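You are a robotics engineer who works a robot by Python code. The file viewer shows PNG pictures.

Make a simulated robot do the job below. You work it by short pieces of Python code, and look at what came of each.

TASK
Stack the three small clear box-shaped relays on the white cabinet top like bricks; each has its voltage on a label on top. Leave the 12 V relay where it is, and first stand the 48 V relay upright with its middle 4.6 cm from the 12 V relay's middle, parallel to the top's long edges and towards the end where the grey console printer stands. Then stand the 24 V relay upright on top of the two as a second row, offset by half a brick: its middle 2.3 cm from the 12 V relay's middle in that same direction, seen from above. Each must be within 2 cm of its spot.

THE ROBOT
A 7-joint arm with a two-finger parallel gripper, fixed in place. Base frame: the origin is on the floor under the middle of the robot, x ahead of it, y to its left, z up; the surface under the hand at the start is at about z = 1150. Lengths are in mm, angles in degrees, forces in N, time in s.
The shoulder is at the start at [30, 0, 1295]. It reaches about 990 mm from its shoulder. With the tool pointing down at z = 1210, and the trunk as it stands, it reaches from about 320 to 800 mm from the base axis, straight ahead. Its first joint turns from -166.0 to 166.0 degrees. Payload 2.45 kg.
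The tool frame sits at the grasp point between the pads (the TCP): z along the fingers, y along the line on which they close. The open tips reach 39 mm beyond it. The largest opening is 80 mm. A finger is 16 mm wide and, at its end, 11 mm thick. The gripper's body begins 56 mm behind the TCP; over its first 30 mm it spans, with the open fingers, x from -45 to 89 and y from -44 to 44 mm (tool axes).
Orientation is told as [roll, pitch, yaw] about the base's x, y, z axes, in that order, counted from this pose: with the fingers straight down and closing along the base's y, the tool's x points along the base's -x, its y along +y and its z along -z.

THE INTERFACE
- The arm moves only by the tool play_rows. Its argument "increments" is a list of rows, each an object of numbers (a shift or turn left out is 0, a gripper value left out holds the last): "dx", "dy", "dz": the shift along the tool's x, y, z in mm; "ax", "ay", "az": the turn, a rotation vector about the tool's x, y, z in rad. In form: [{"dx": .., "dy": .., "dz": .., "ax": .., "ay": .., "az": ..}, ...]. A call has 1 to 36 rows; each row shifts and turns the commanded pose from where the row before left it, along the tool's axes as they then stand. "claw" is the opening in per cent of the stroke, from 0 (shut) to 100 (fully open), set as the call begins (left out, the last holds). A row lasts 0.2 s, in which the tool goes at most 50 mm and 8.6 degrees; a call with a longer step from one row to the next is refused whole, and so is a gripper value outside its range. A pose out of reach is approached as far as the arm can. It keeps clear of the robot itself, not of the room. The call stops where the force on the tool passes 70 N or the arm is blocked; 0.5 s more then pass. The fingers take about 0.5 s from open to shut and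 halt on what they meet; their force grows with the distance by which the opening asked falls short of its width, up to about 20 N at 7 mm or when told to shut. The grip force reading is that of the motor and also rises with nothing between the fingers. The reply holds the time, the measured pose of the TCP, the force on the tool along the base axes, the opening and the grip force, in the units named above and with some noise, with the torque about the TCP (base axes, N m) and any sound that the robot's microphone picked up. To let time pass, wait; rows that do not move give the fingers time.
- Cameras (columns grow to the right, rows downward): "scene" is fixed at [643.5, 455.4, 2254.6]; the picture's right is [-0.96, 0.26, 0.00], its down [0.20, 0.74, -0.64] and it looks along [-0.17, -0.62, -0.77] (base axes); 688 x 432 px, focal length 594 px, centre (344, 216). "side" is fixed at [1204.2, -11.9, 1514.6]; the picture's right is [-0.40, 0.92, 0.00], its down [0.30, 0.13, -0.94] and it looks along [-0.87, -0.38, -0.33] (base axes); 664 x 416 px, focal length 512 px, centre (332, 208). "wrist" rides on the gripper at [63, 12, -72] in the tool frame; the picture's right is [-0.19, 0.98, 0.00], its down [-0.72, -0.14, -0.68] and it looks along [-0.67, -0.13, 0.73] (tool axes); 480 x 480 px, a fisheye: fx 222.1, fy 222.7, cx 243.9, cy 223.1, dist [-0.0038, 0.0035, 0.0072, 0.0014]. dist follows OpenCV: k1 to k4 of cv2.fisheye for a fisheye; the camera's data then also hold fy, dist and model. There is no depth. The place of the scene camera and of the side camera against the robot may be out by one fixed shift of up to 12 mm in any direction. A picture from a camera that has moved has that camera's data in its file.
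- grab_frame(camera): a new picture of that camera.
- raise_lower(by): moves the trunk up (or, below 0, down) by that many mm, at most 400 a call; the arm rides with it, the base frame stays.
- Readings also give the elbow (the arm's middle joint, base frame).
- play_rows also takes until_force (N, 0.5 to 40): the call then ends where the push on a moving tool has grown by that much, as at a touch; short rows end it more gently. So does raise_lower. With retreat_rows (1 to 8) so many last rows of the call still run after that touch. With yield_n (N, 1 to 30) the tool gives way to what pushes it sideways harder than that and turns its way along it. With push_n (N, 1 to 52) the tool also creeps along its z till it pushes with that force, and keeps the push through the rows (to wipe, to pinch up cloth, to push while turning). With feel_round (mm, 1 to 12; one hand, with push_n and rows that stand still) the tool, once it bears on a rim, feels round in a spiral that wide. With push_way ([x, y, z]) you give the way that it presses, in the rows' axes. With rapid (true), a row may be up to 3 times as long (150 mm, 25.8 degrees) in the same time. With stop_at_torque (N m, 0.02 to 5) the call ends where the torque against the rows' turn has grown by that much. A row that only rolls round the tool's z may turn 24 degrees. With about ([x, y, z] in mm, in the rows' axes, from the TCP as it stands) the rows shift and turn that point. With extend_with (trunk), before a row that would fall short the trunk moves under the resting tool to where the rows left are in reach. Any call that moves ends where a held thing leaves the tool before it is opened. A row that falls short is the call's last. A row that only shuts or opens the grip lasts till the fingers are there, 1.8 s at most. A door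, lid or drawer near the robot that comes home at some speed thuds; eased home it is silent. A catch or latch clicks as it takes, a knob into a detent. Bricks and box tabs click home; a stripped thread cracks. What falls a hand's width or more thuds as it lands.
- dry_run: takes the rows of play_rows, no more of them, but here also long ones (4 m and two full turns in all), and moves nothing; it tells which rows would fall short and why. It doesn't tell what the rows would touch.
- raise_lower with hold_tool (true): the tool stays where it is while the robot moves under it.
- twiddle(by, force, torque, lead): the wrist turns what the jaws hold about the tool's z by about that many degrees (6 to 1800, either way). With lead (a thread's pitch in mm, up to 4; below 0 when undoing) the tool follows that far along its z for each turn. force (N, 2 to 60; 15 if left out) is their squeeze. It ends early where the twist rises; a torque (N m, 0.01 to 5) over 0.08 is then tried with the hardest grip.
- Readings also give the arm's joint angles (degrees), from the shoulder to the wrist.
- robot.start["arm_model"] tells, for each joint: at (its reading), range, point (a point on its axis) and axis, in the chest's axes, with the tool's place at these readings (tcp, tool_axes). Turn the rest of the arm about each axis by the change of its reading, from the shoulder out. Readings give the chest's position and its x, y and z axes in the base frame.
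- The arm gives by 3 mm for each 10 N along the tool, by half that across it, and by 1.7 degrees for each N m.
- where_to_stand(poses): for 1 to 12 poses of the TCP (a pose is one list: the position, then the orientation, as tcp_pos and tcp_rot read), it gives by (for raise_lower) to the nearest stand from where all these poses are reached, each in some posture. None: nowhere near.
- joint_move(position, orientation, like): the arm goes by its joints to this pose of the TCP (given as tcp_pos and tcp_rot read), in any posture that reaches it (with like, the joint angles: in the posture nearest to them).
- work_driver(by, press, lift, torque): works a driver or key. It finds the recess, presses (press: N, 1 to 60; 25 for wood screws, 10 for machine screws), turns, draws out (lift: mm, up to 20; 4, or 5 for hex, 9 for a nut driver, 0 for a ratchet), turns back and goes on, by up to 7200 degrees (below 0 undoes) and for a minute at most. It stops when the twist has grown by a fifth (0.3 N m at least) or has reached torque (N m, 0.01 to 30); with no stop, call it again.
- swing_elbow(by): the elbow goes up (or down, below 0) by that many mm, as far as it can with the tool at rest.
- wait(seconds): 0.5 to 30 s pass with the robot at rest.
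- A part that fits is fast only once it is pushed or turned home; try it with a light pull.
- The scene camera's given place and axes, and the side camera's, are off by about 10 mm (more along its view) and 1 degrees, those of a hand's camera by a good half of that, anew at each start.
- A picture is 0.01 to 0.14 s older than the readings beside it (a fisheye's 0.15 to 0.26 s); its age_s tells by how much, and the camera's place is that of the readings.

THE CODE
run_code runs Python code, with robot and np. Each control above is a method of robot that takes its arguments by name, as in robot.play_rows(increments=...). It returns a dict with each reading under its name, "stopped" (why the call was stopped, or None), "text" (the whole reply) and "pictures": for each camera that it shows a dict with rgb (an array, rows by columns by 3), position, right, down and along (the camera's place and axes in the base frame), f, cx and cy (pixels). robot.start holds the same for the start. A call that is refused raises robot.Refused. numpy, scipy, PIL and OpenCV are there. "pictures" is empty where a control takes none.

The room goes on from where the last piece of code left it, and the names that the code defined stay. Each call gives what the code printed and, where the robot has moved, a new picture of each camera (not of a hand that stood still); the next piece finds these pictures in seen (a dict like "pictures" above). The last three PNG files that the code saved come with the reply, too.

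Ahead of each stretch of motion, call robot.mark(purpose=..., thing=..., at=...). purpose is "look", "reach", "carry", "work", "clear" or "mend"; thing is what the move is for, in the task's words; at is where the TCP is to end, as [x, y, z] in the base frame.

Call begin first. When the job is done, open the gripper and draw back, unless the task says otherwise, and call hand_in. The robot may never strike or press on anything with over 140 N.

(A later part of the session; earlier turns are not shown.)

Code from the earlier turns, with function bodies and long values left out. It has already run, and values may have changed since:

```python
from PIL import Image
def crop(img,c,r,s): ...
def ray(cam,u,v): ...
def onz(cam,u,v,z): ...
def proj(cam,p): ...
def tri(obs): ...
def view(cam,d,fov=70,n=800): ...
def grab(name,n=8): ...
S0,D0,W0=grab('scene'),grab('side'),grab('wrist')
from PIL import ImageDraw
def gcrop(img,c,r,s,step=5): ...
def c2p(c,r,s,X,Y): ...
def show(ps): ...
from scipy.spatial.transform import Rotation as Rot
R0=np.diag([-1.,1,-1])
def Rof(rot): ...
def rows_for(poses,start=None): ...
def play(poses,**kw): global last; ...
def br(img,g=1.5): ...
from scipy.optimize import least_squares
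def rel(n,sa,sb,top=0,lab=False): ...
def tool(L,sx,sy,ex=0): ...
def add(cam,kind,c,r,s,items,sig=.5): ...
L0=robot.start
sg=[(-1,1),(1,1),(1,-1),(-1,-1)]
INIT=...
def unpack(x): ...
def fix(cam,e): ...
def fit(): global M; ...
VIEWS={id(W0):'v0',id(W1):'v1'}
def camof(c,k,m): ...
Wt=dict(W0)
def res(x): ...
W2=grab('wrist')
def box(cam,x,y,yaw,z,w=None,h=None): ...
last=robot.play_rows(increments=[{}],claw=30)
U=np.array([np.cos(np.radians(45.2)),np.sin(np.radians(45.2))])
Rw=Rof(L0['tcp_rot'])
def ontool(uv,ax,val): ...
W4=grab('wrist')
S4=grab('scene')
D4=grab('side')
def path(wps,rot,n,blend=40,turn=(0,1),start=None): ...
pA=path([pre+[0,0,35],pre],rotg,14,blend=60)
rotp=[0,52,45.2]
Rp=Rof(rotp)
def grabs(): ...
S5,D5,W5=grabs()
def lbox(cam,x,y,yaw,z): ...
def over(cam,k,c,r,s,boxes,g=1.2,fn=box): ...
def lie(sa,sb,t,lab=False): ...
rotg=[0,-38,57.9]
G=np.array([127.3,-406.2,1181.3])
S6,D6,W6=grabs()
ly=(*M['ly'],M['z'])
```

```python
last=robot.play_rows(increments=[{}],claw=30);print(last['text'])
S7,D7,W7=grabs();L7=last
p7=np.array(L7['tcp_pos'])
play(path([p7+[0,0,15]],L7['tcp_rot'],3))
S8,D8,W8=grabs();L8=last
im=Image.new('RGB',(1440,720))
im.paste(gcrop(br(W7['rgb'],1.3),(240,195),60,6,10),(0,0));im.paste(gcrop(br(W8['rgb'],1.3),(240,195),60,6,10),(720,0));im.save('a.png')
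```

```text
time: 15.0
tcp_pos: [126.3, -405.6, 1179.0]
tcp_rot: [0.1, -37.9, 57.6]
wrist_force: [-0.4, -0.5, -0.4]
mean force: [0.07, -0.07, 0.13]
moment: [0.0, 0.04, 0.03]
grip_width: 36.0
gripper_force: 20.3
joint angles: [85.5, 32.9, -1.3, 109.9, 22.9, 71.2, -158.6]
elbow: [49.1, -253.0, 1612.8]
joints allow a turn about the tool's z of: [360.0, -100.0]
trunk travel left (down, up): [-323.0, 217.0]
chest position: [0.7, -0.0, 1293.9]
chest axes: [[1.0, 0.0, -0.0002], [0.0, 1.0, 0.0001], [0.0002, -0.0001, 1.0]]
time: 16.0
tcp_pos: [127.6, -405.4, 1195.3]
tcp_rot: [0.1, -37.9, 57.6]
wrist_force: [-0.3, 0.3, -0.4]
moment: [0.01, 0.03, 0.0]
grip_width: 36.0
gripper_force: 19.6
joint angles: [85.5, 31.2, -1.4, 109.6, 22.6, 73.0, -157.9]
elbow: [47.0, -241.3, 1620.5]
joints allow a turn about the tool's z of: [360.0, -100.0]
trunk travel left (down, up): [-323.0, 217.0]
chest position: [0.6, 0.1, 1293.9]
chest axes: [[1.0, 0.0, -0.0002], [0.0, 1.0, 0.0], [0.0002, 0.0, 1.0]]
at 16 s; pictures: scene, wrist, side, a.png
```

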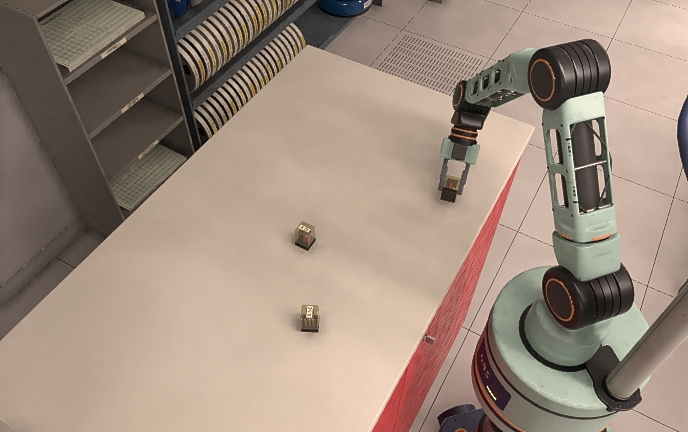

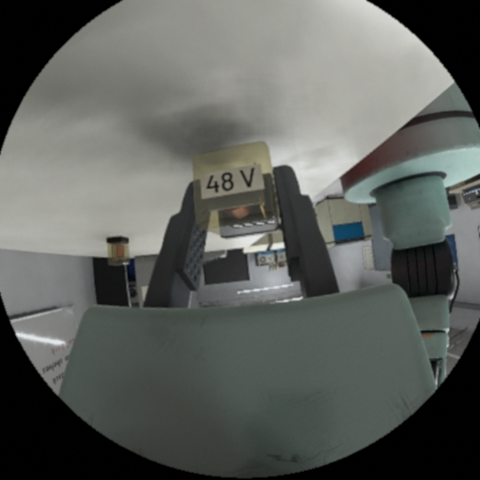

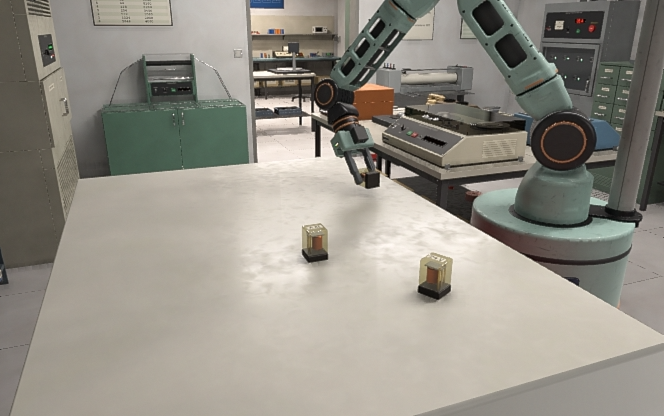

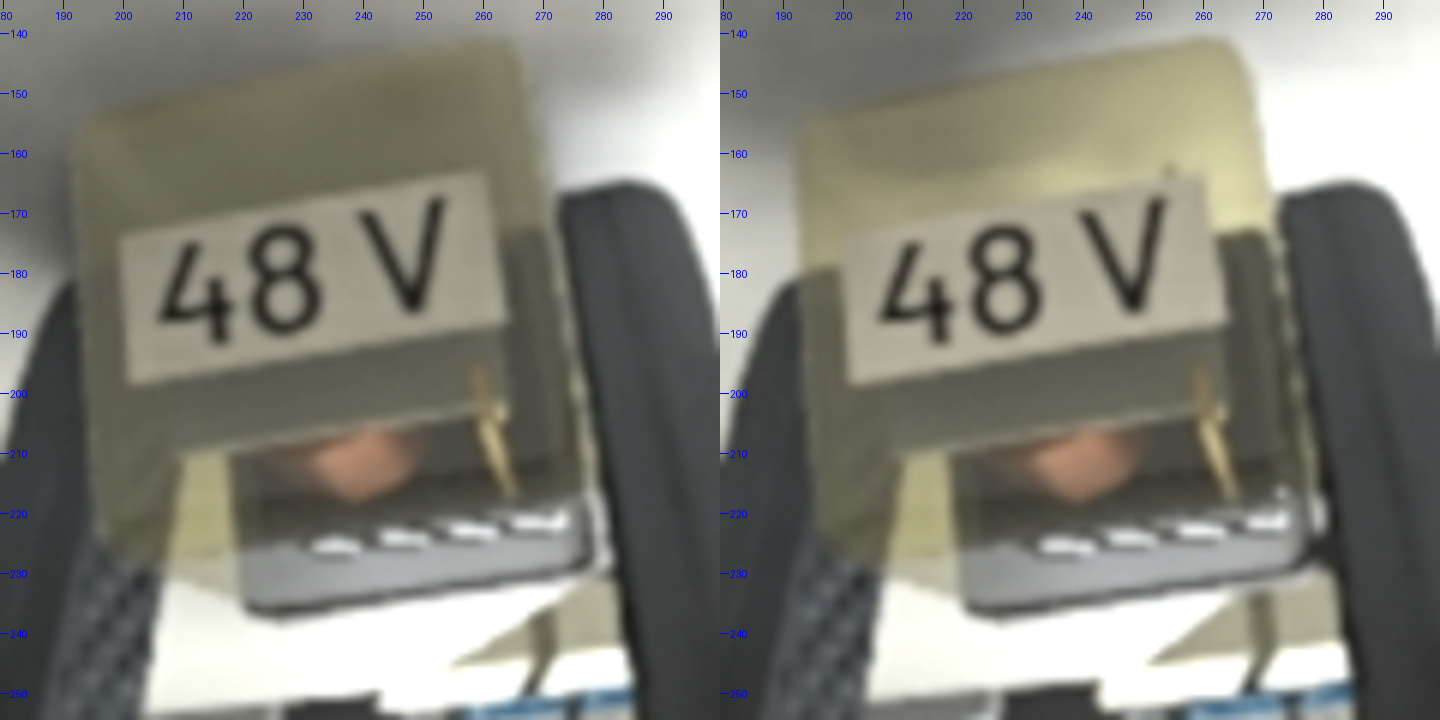

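```python
def toolcam():
    c=fix(Wt,M['W']);c=dict(c);c['position']=Rw.T@(c['position']-L0['tcp_pos'])
    for k in('right','down','along'): c[k]=Rw.T@c[k]
    return c
TC=toolcam()
def inhand(uvs):
    h,w,la,lb=M['h'],M['w'],M['la'],M['lb']
    X=np.array([[-h/2,-lb,-la],[-h/2,lb,-la],[-h/2,lb,la],[-h/2,-lb,la],[h/2,-w/2,w/2],[h/2,w/2,w/2]])
    B=Rof([0,-38,0]).T
    o=least_squares(lambda x:(proj(TC,(B@(Rot.from_rotvec(np.radians(x[3:])).apply(X)+x[:3]).T).T)-uvs).ravel(),[11,0,-12,0,0,0])
    print(o.x,np.abs(o.fun).max());return o.x
inhand(np.array([c2p((245,200),90,6,*q) for q in[(280,373),(638,310),(659,458),(289,521),(404,760),(752,714)]]))
ih=inhand(np.array([c2p((240,195),60,6,*q) for q in[(119,234),(484,170),(510,321),(128,387),(244,624),(598,573)]]))
t48=M['12'][:2]+46*U
Pp=np.array([*(t48+11.3*U),M['z']+M['h']/2+10.6]);print(t48,Pp)
p8=np.array(last['tcp_pos'])
pB=path([[p8[0],p8[1],1275],[Pp[0],Pp[1],1280],Pp+[0,0,68]],rotp,26,blend=60,turn=(.12,.85))
dr=robot.dry_run(increments=rows_for(pB+[(Pp,Rp)]))['text'];print(dr)
for p,R in pB: print(p,Rot.from_matrix(R@R0).as_euler('xyz',degrees=True))
```

```text
[ 11.4   0.  -12.   -0.2  -0.1  -1.3] 2.113548301413317
[  9.3  -0.5 -10.5  -0.7   0.2  -2. ] 2.221006111764524
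[ 537.6 -317.1] [ 545.6 -309.1 1186.5]
every row is in reach
[ 127.6 -405.4 1197.5] [  0.1 -37.9  57.6]
[ 127.6 -405.4 1203.7] [  0.1 -37.9  57.6]
[ 127.6 -405.4 1213.8] [  0.1 -37.9  57.6]
[ 127.6 -405.4 1227.2] [  0.2 -37.3  57.5]
[ 129.8 -404.9 1243.6] [  0.4 -35.4  57.1]
[ 139.  -402.8 1260.1] [  0.8 -32.3  56.6]
[ 156.9 -398.7 1271.2] [  1.2 -28.2  56. ]
[ 179.5 -393.4 1275.4] [  1.6 -23.2  55.2]
[ 204.3 -387.7 1275.9] [  1.9 -17.4  54.5]
[ 230.4 -381.7 1276.2] [  2.2 -11.1  53.7]
[ 257.6 -375.5 1276.6] [ 2.5 -4.3 53. ]
[ 285.3 -369.1 1276.9] [ 2.6  2.7 52.2]
[ 313.4 -362.6 1277.2] [ 2.6  9.8 51.4]
[ 341.6 -356.1 1277.6] [ 2.6 16.9 50.7]
[ 369.3 -349.7 1277.9] [ 2.4 23.7 49.9]
[ 396.5 -343.5 1278.2] [ 2.2 30.1 49.1]
[ 422.6 -337.4 1278.5] [ 1.8 36.  48.2]
[ 447.4 -331.7 1278.8] [ 1.4 41.3 47.4]
[ 470.5 -326.4 1279.1] [ 0.9 45.6 46.6]
[ 491.6 -321.5 1279.3] [ 0.5 49.  45.9]
[ 510.3 -317.2 1278.4] [ 0.2 51.1 45.4]
[ 526.2 -313.6 1275.6] [ 0.  52.  45.2]
[ 538.2 -310.8 1270.4] [-0.  52.  45.2]
[ 544.5 -309.4 1262.8] [-0.  52.  45.2]
[ 545.6 -309.1 1256.7] [-0.  52.  45.2]
[ 545.6 -309.1 1254.5] [-0.  52.  45.2]
at 16 s; pictures: scene, wrist, side
```

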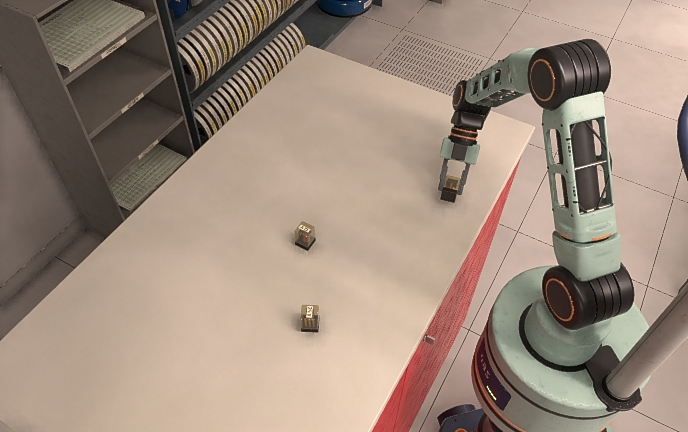

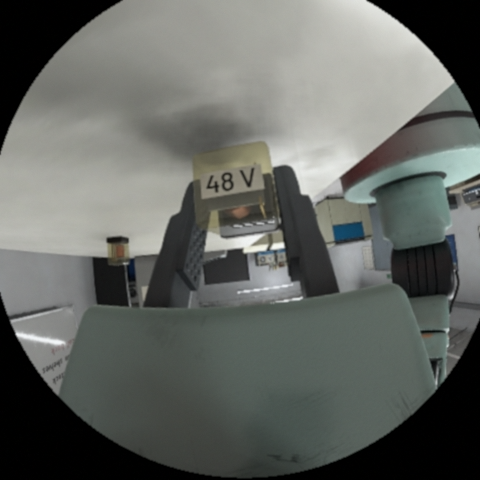

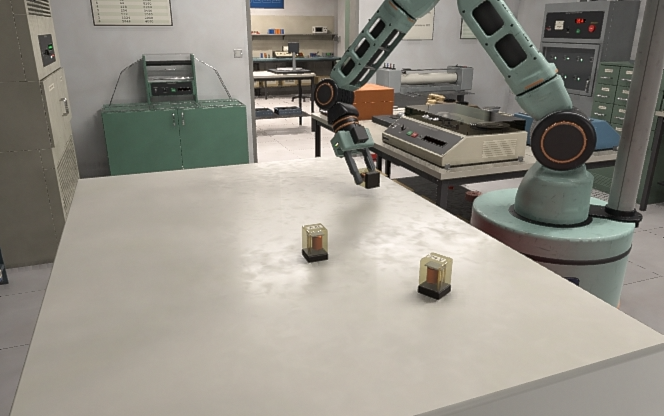

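```python
robot.mark(purpose='carry',thing='48 V relay',at=Pp.tolist())
play(pB)
S9,D9,W9=grabs();L9=last
tp=np.array(L9['tcp_pos']);held=(*(tp[:2]-10.8*U),45.2,tp[2]-36.5)
over(W9,'W',(240,150),90,6,[(*M['12'],M['z']),held],1.3).save('a.png')
over(D9,'D',(335,215),55,9,[(*M['12'],M['z']),held],1).save('b.png')
over(S9,'S',(298,225),45,9,[(*M['12'],M['z']),held],1).save('c.png')
```

```text
time: 21.6
tcp_pos: [546.9, -308.7, 1255.7]
tcp_rot: [0.0, 51.7, 45.1]
wrist_force: [0.2, 0.5, -1.1]
moment: [0.01, -0.03, -0.02]
grip_width: 36.0
gripper_force: 19.9
joint angles: [14.6, 46.2, -4.6, 76.0, -41.3, 87.3, -50.2]
elbow: [339.4, -85.2, 1544.9]
joints allow a turn about the tool's z of: [290.0, -130.0]
trunk travel left (down, up): [-323.0, 217.0]
chest position: [0.8, 0.1, 1293.9]
chest axes: [[1.0, 0.0, -0.0003], [0.0, 1.0, 0.0], [0.0003, 0.0, 1.0]]
at 22 s; pictures: scene, wrist, side, a.png, b.png, c.png
```

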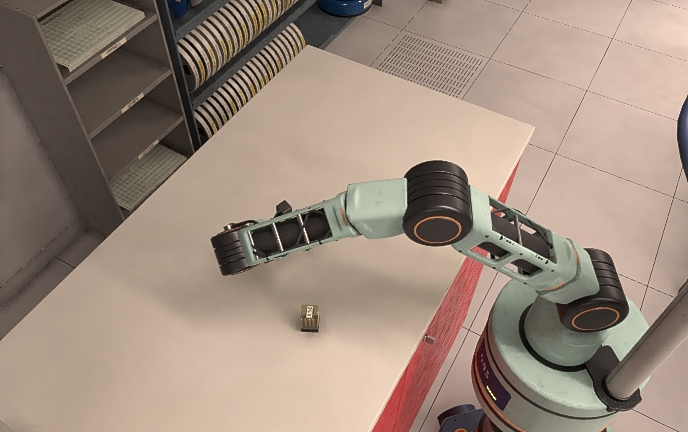

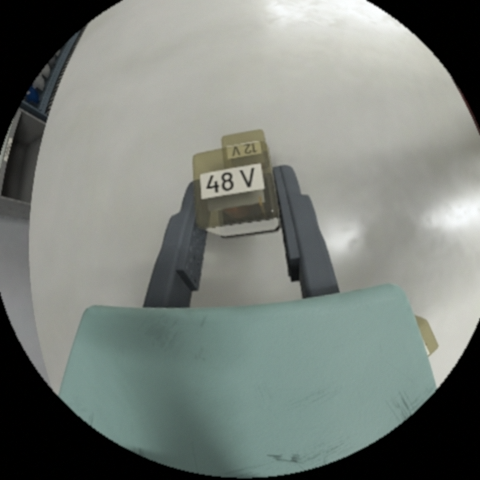

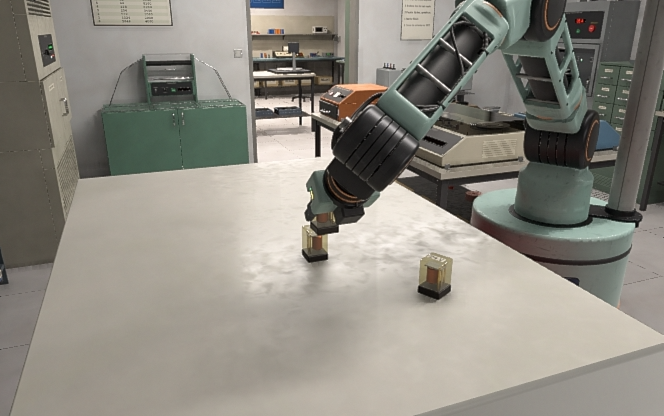

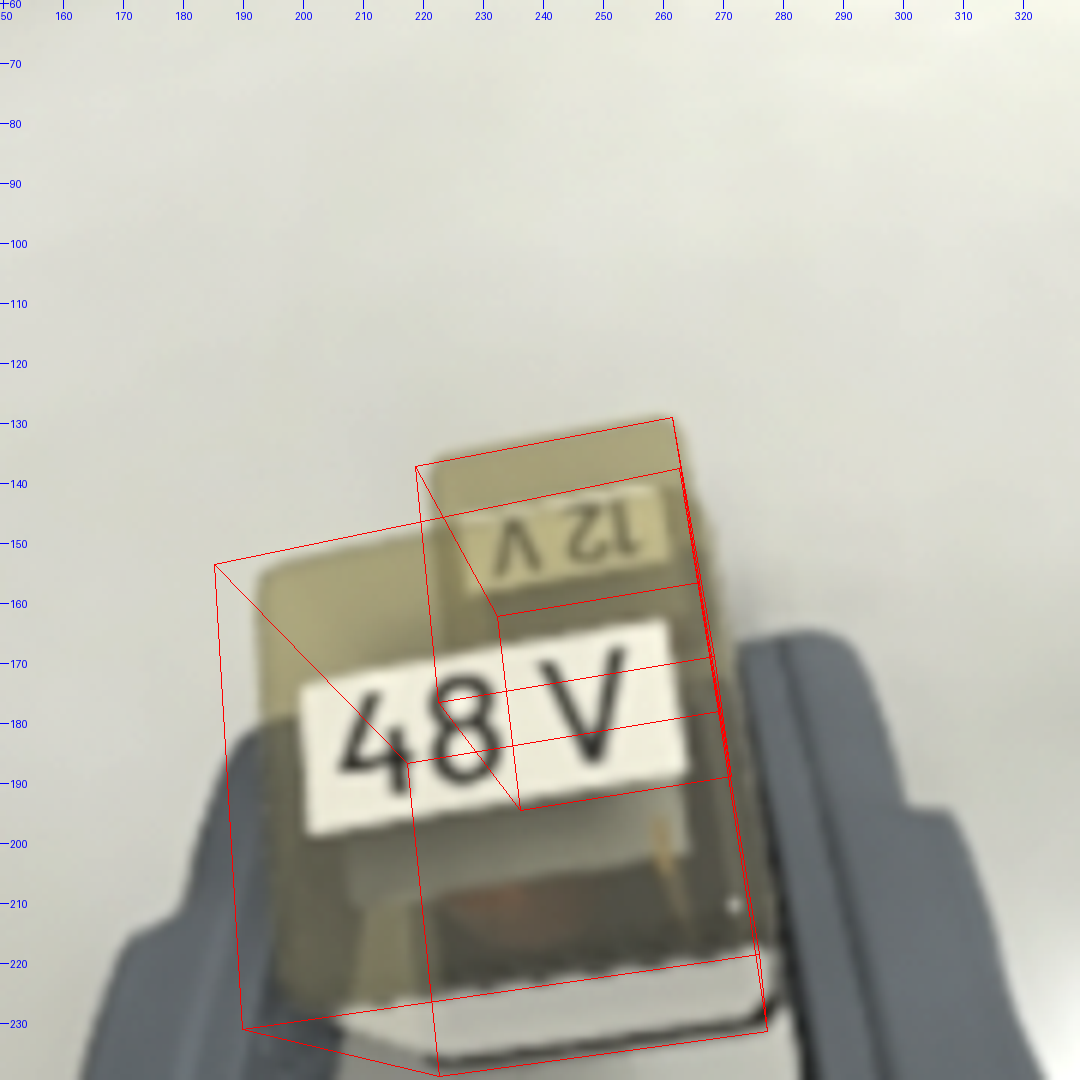

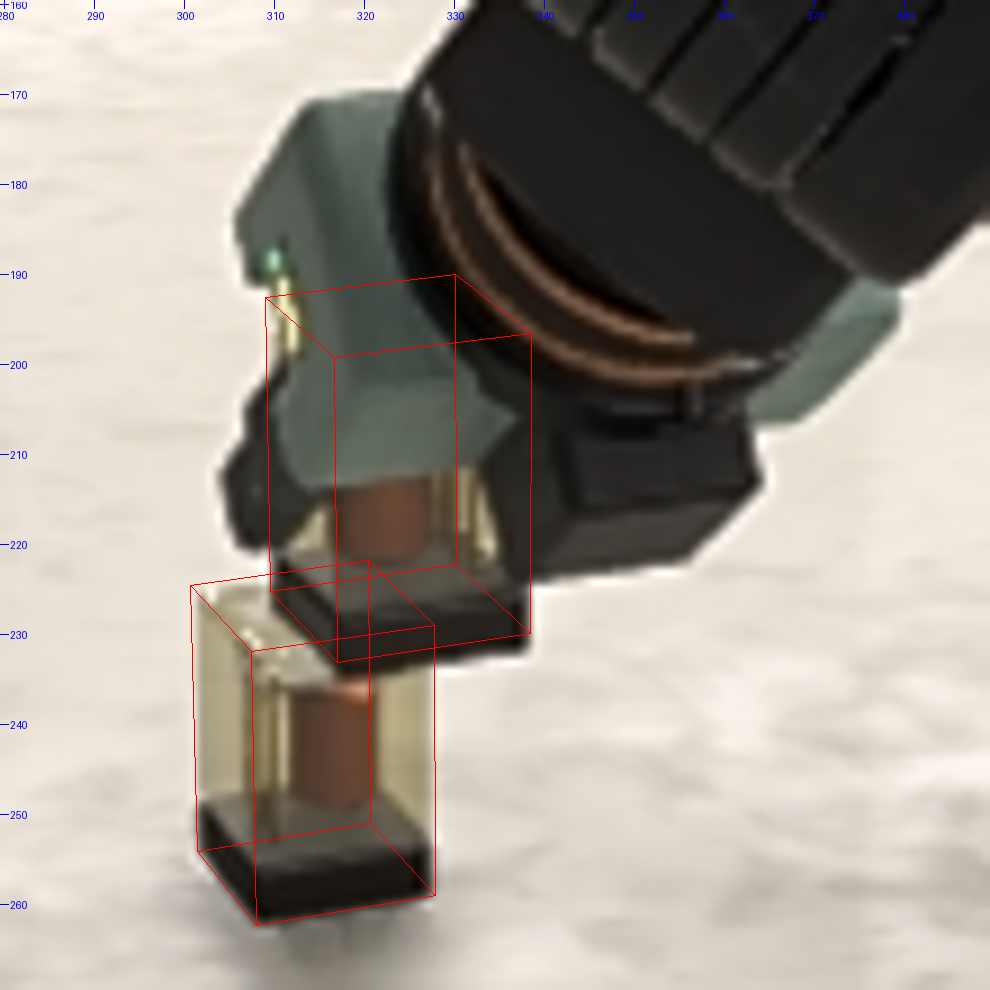

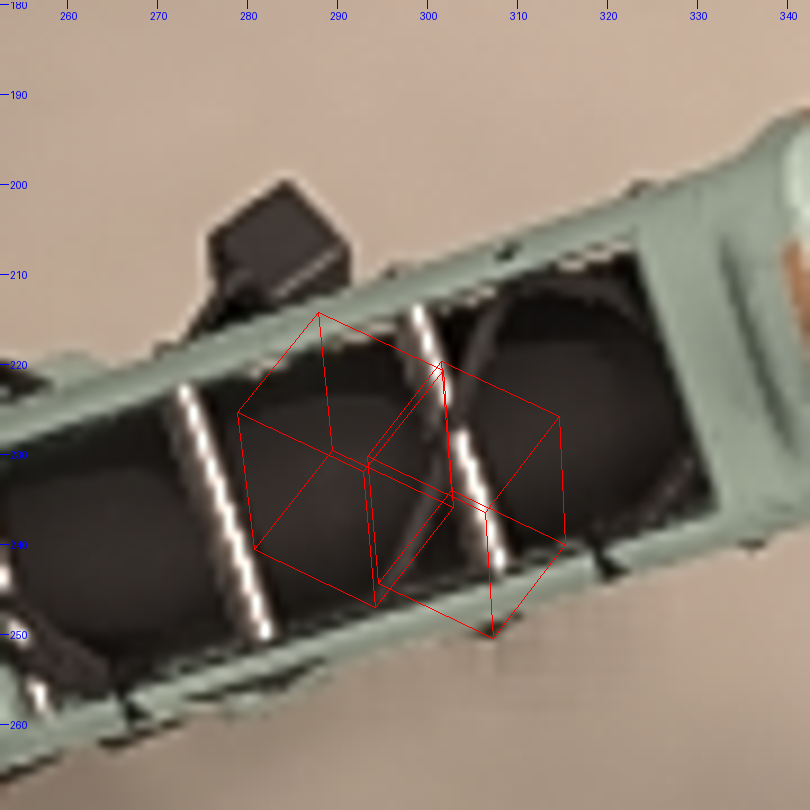

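```python
c9=fix(W9,M['W'])
q=[onz(c9,*c2p((240,150),90,6,*q),M['z']+M['h']) for q in[(455,522),(658,484),(673,561),(466,597)]];show(q+q[:1]);c12=np.mean(q,0);print(c12,M['12'],held)
assert np.linalg.norm(c12[:2]-M['12'][:2])<3
c12=(c12[:2]+M['12'][:2])/2
Pp=np.array([*(c12+(46+10.8)*U),1186.]);print(Pp)
play(path([Pp+[0,0,11]],rotp,6))
Rn=Rof(last['tcp_rot']);d=Rn.T@np.array([0,0,-1.5])
last=robot.play_rows(increments=[dict(dx=d[0],dy=d[1],dz=d[2])]*12,until_force=2.5);print(last['text'])
S10,D10,W10=grabs();L10=last
tp=np.array(L10['tcp_pos']);held=(*(tp[:2]-10.8*U),45.2,M['z'])
over(W10,'W',(240,150),100,5,[(*M['12'],M['z']),held],1.3).save('a.png')
over(D10,'D',(335,245),55,9,[(*M['12'],M['z']),held],1).save('b.png')
```

```text
[[ 509.  -364.2 1202.8]
 [ 489.8 -345.3 1202.8]
 [ 497.7 -337.1 1202.8]
 [ 516.6 -356.  1202.8]
 [ 509.  -364.2 1202.8]]
  len 26.9 ang 135.4
  len 11.4 ang 46.3
  len 26.8 ang -45.0
  len 11.2 ang -132.8
[ 503.3 -350.7 1202.8] [ 505.2 -349.8   45.1] (np.float64(539.2899505323932), np.float64(-316.36336395459443), 45.2, np.float64(1219.2))
[ 544.2 -309.9 1186. ]
time: 23.4
tcp_pos: [541.7, -309.7, 1194.8]
tcp_rot: [-0.3, 52.0, 44.8]
wrist_force: [0.6, 0.9, -0.3]
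moment: [0.03, -0.05, 0.02]
grip_width: 36.0
gripper_force: 20.1
joint angles: [14.4, 50.3, -5.0, 78.3, -41.6, 82.5, -45.9]
elbow: [359.5, -91.0, 1522.7]
joints allow a turn about the tool's z of: [280.0, -130.0]
trunk travel left (down, up): [-323.0, 217.0]
chest position: [0.9, 0.1, 1293.9]
chest axes: [[1.0, 0.0, -0.0004], [0.0, 1.0, 0.0001], [0.0004, -0.0001, 1.0]]
time: 25.4
tcp_pos: [543.4, -309.5, 1188.1]
tcp_rot: [-0.3, 52.0, 44.8]
wrist_force: [-0.5, 0.3, 0.9]
moment: [0.02, -0.03, 0.0]
grip_width: 36.0
gripper_force: 20.4
joint angles: [14.3, 51.0, -5.0, 78.1, -41.5, 82.2, -45.5]
elbow: [359.0, -85.8, 1518.8]
joints allow a turn about the tool's z of: [280.0, -140.0]
trunk travel left (down, up): [-323.0, 217.0]
chest position: [0.8, 0.3, 1293.8]
chest axes: [[1.0, 0.0, -0.0003], [0.0, 1.0, -0.0001], [0.0003, 0.0001, 1.0]]
stopped in row 8: the force on the tool changed by as much as was asked; the commanded pose now lies on the row's line, as far along as the tool got
at 25 s; pictures: scene, wrist, side, a.png, b.png
```

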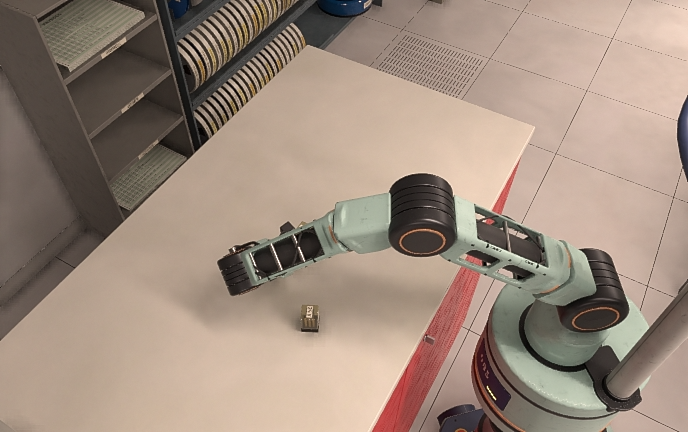

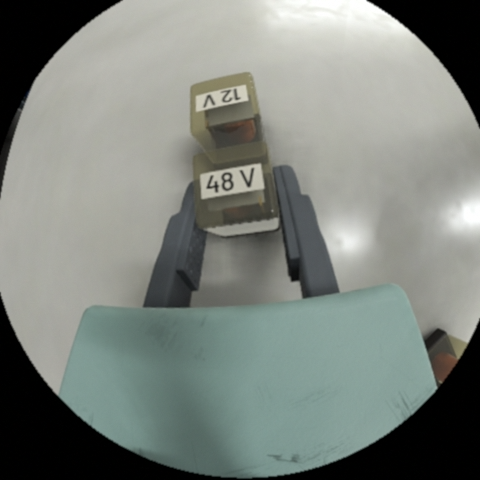

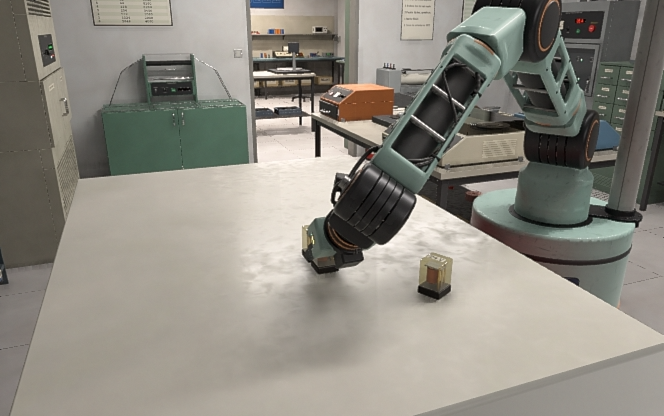

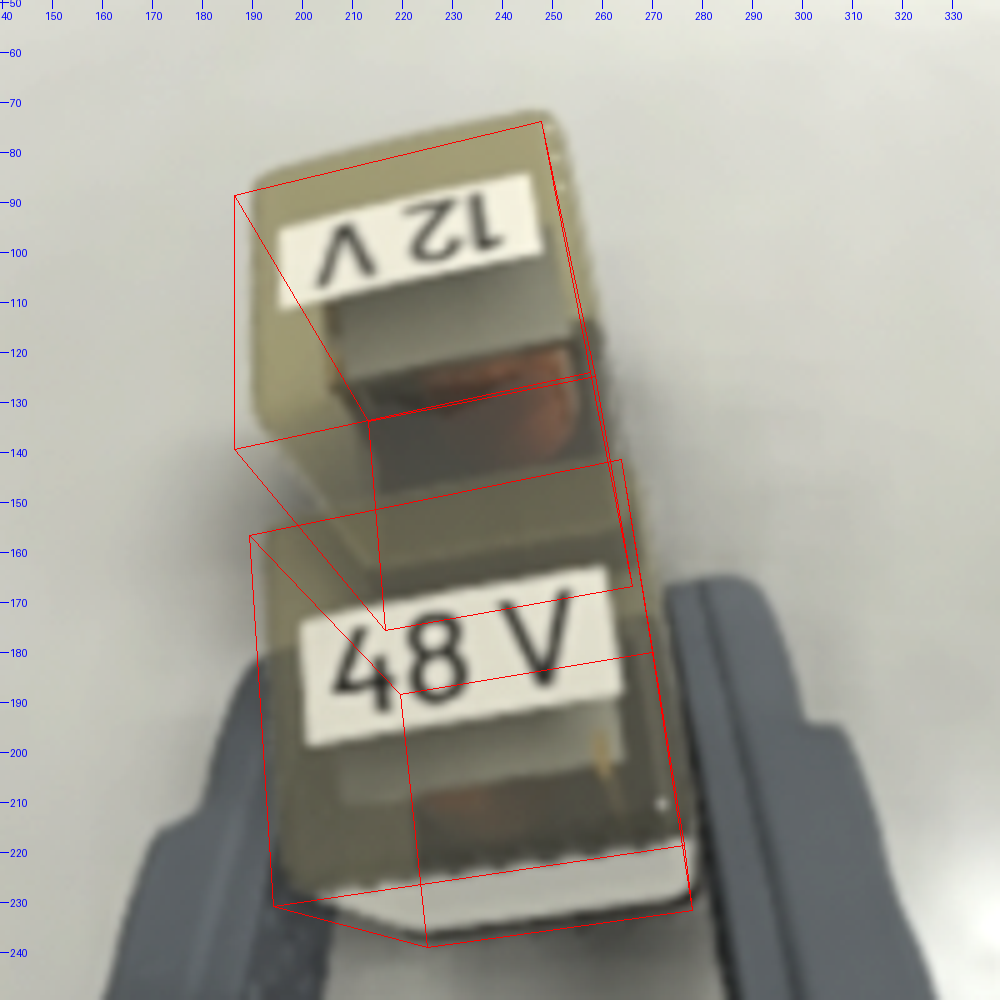

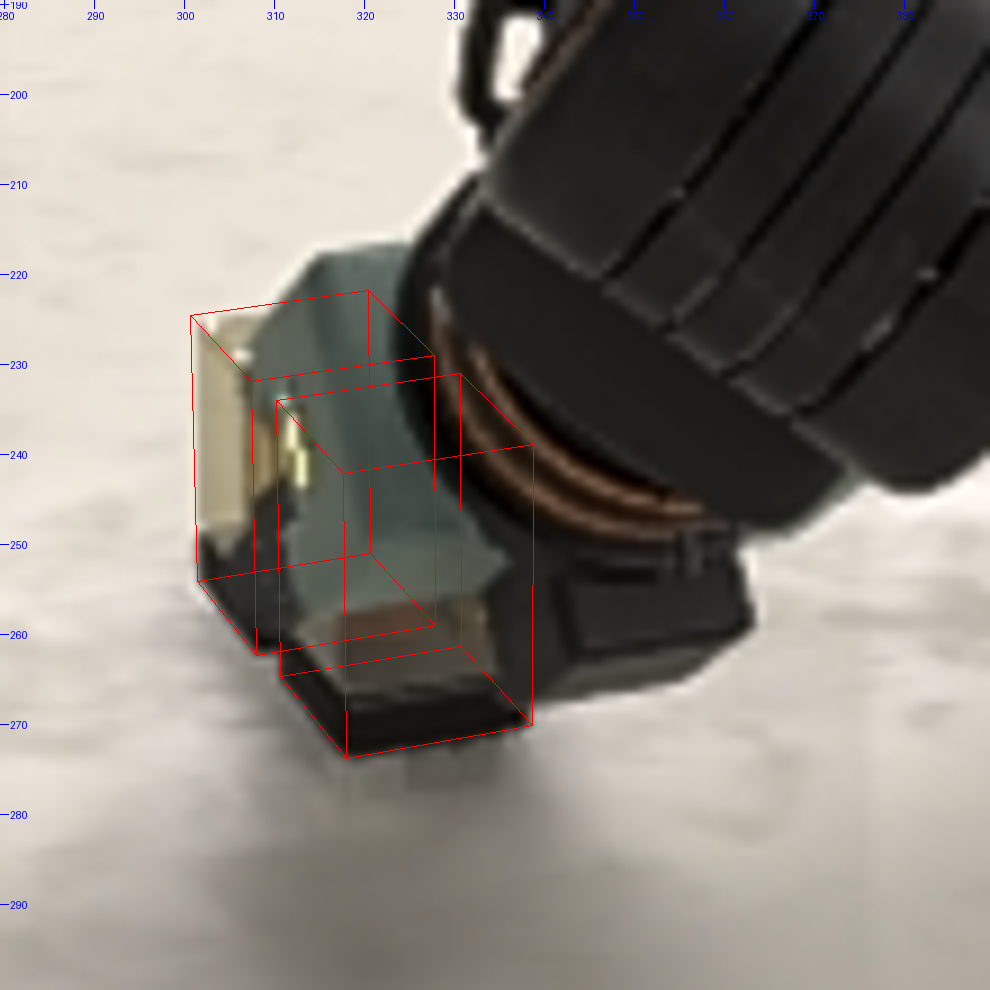

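```python
c10=fix(W10,M['W']);zt=M['z']+M['h']+1
q1=[onz(c10,*c2p((240,150),100,5,*q),zt) for q in[(279,231),(529,173),(545,252),(279,311)]]
q2=[onz(c10,*c2p((240,150),100,5,*q),zt) for q in[(299,621),(605,566),(626,693),(306,747)]]
show(q1+q1[:1]);show(q2+q2[:1]);show([np.mean(q1,0),np.mean(q2,0)])
assert abs(np.linalg.norm(np.mean(q1,0)-np.mean(q2,0))-46)<4
p=np.array(last['tcp_pos']);up=p+np.array([*(25*U),85])
robot.mark(purpose='clear',thing='48 V relay',at=up.tolist())
last=robot.play_rows(increments=[{}],claw=72);print(last['text'])
assert last['grip_width']>52
x,y,yw=M['24']
pC=path([up,[x,y,1285],[x,y,1265]],yw,18,blend=45,turn=(.3,.95))
dr=robot.dry_run(increments=rows_for(pC))['text'];print(dr);assert 'every row' in dr
print(max(np.degrees(np.linalg.norm([r['ax'],r['ay'],r['az']])) for r in rows_for(pC)))
robot.mark(purpose='reach',thing='24 V relay',at=[float(x),float(y),1190])
play(pC)
S11,D11,W11=grabs();L11=last
over(W11,'W',(245,150),70,8,[(*M['24'],M['z'])],1.3).save('a.png')
over(D11,'D',(320,245),40,10,[(*c12,45.2,M['z']),(*(c12+46*U),45.2,M['z'])],1).save('b.png')
```

```text
[[ 507.4 -364.3 1203.8]
 [ 488.4 -345.3 1203.8]
 [ 496.3 -337.1 1203.8]
 [ 515.5 -356.4 1203.8]
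 [ 507.4 -364.3 1203.8]]
  len 26.9 ang 135.0
  len 11.4 ang 45.9
  len 27.2 ang -45.2
  len 11.3 ang -135.8
[[ 539.7 -331.2 1203.8]
 [ 520.6 -311.9 1203.8]
 [ 528.6 -303.7 1203.8]
 [ 548.  -323.1 1203.8]
 [ 539.7 -331.2 1203.8]]
  len 27.2 ang 134.7
  len 11.4 ang 45.6
  len 27.4 ang -44.9
  len 11.6 ang -135.7
[[ 501.9 -350.8 1203.8]
 [ 534.3 -317.5 1203.8]]
  len 46.4 ang 45.8
time: 26.4
tcp_pos: [542.4, -310.1, 1188.4]
tcp_rot: [-0.3, 52.0, 44.8]
wrist_force: [-0.8, -0.3, -0.2]
mean force: [-0.13, 0.0, -0.15]
moment: [-0.03, -0.02, -0.01]
grip_width: 57.2
gripper_force: 0.0
joint angles: [14.4, 51.1, -5.0, 78.0, -41.6, 82.1, -45.6]
elbow: [357.4, -87.4, 1519.1]
joints allow a turn about the tool's z of: [280.0, -140.0]
trunk travel left (down, up): [-323.0, 217.0]
chest position: [0.9, 0.2, 1293.9]
chest axes: [[1.0, 0.0, -0.0004], [0.0, 1.0, 0.0], [0.0004, 0.0, 1.0]]
every row is in reach
7.516081370420772
time: 30.6
tcp_pos: [541.1, -137.5, 1266.5]
tcp_rot: [0.0, 0.0, 73.6]
wrist_force: [0.3, 0.2, -0.4]
moment: [0.0, 0.0, -0.03]
grip_width: 57.2
gripper_force: 0.1
joint angles: [28.5, 24.5, 17.1, 100.9, -8.5, 55.8, -81.6]
elbow: [213.9, -84.8, 1646.0]
joints allow a turn about the tool's z of: [310.0, -130.0]
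trunk travel left (down, up): [-323.0, 217.0]
chest position: [0.9, 0.3, 1293.9]
chest axes: [[1.0, 0.0, -0.0004], [0.0, 1.0, -0.0001], [0.0004, 0.0001, 1.0]]
at 31 s; pictures: scene, wrist, side, a.png, b.png
```

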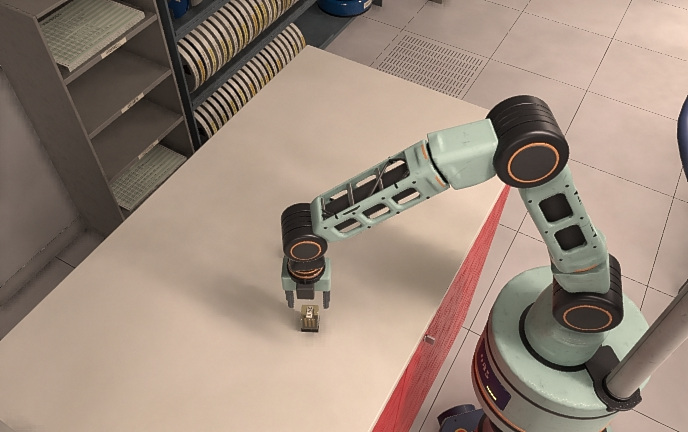

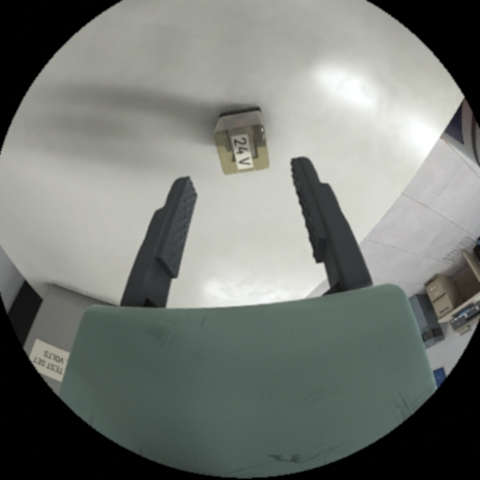

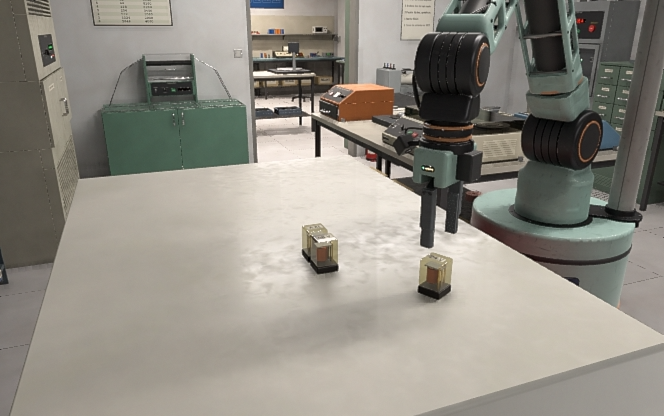

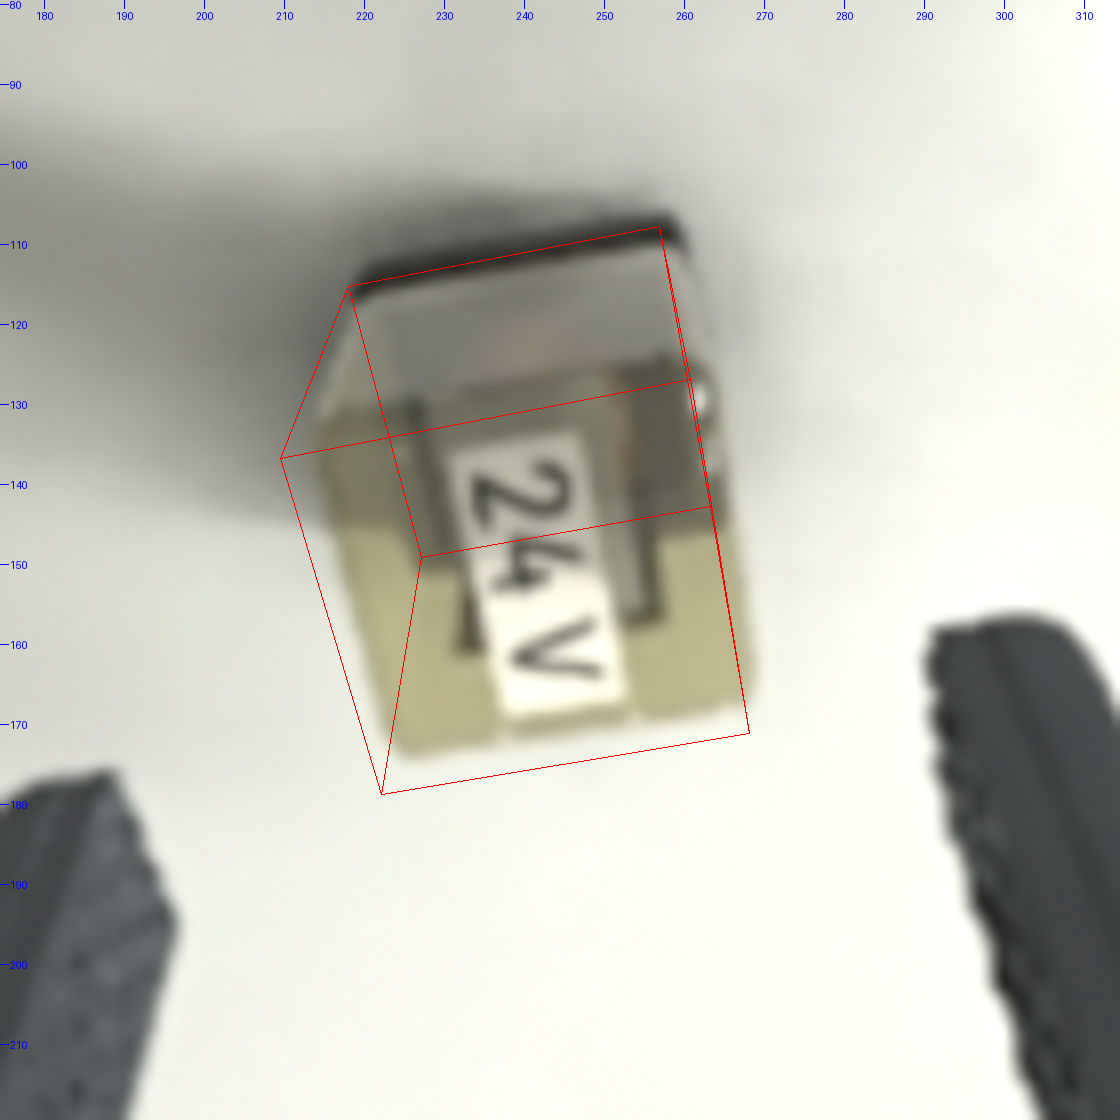

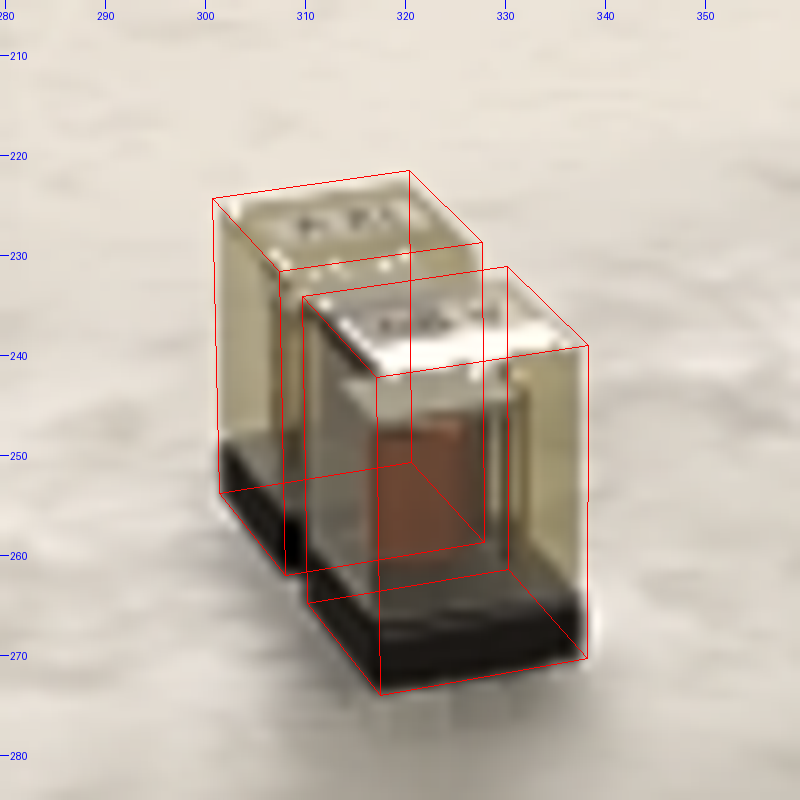

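```python
im=Image.new('RGB',(1600,800))
im.paste(Image.fromarray(br(view(W11,[0.85,0.5,-0.2],70),1.3)),(0,0))
im.paste(Image.fromarray(br(view(W0,[0.72,0.68,-0.22],22),1.3)),(800,0))
im.save('a.png')
im=Image.new('RGB',(1600,800))
im.paste(Image.fromarray(br(view(W6,[0.75,0.62,0],50),1.3)),(0,0))
im.paste(Image.fromarray(br(view(W9,[-0.2,-0.9,-0.4],100),1.3)),(800,0))
im.save('b.png')
Image.fromarray(D11['rgb'][0:300,0:400]).resize((1600,1200),Image.BICUBIC).save('c.png')
def vray(d,fov,n,X,Y):
    d=np.array(d,float);d/=np.linalg.norm(d);r=np.cross(d,[0,0,1]);r/=np.linalg.norm(r);dn=np.cross(d,r)
    return d*n/2/np.tan(np.radians(fov/2))+(X-n/2)*r+(Y-n/2)*dn
uv0=proj(W0,W0['position']+vray([0.75,0.62,-0.25],35,800,260,310));uv5=proj(W5,W5['position']+vray([0.7,0.7,0],50,1000,510,565))
print(tri([(camof(W0,'W',M),*uv0),(camof(W5,'W',M),*uv5)]))
uv=proj(W0,W0['position']+vray([0.75,0.62,-0.25],35,800,260,433));print('end of top',onz(camof(W0,'W',M),*uv,1149))
```

```text
(array([1323.9,  724.8, 1174.6]), [array([-0.3,  0.1]), array([0.2, 0. ])])
end of top [ 989.7  385.4 1149. ]
at 31 s; pictures: a.png, b.png, c.png
```

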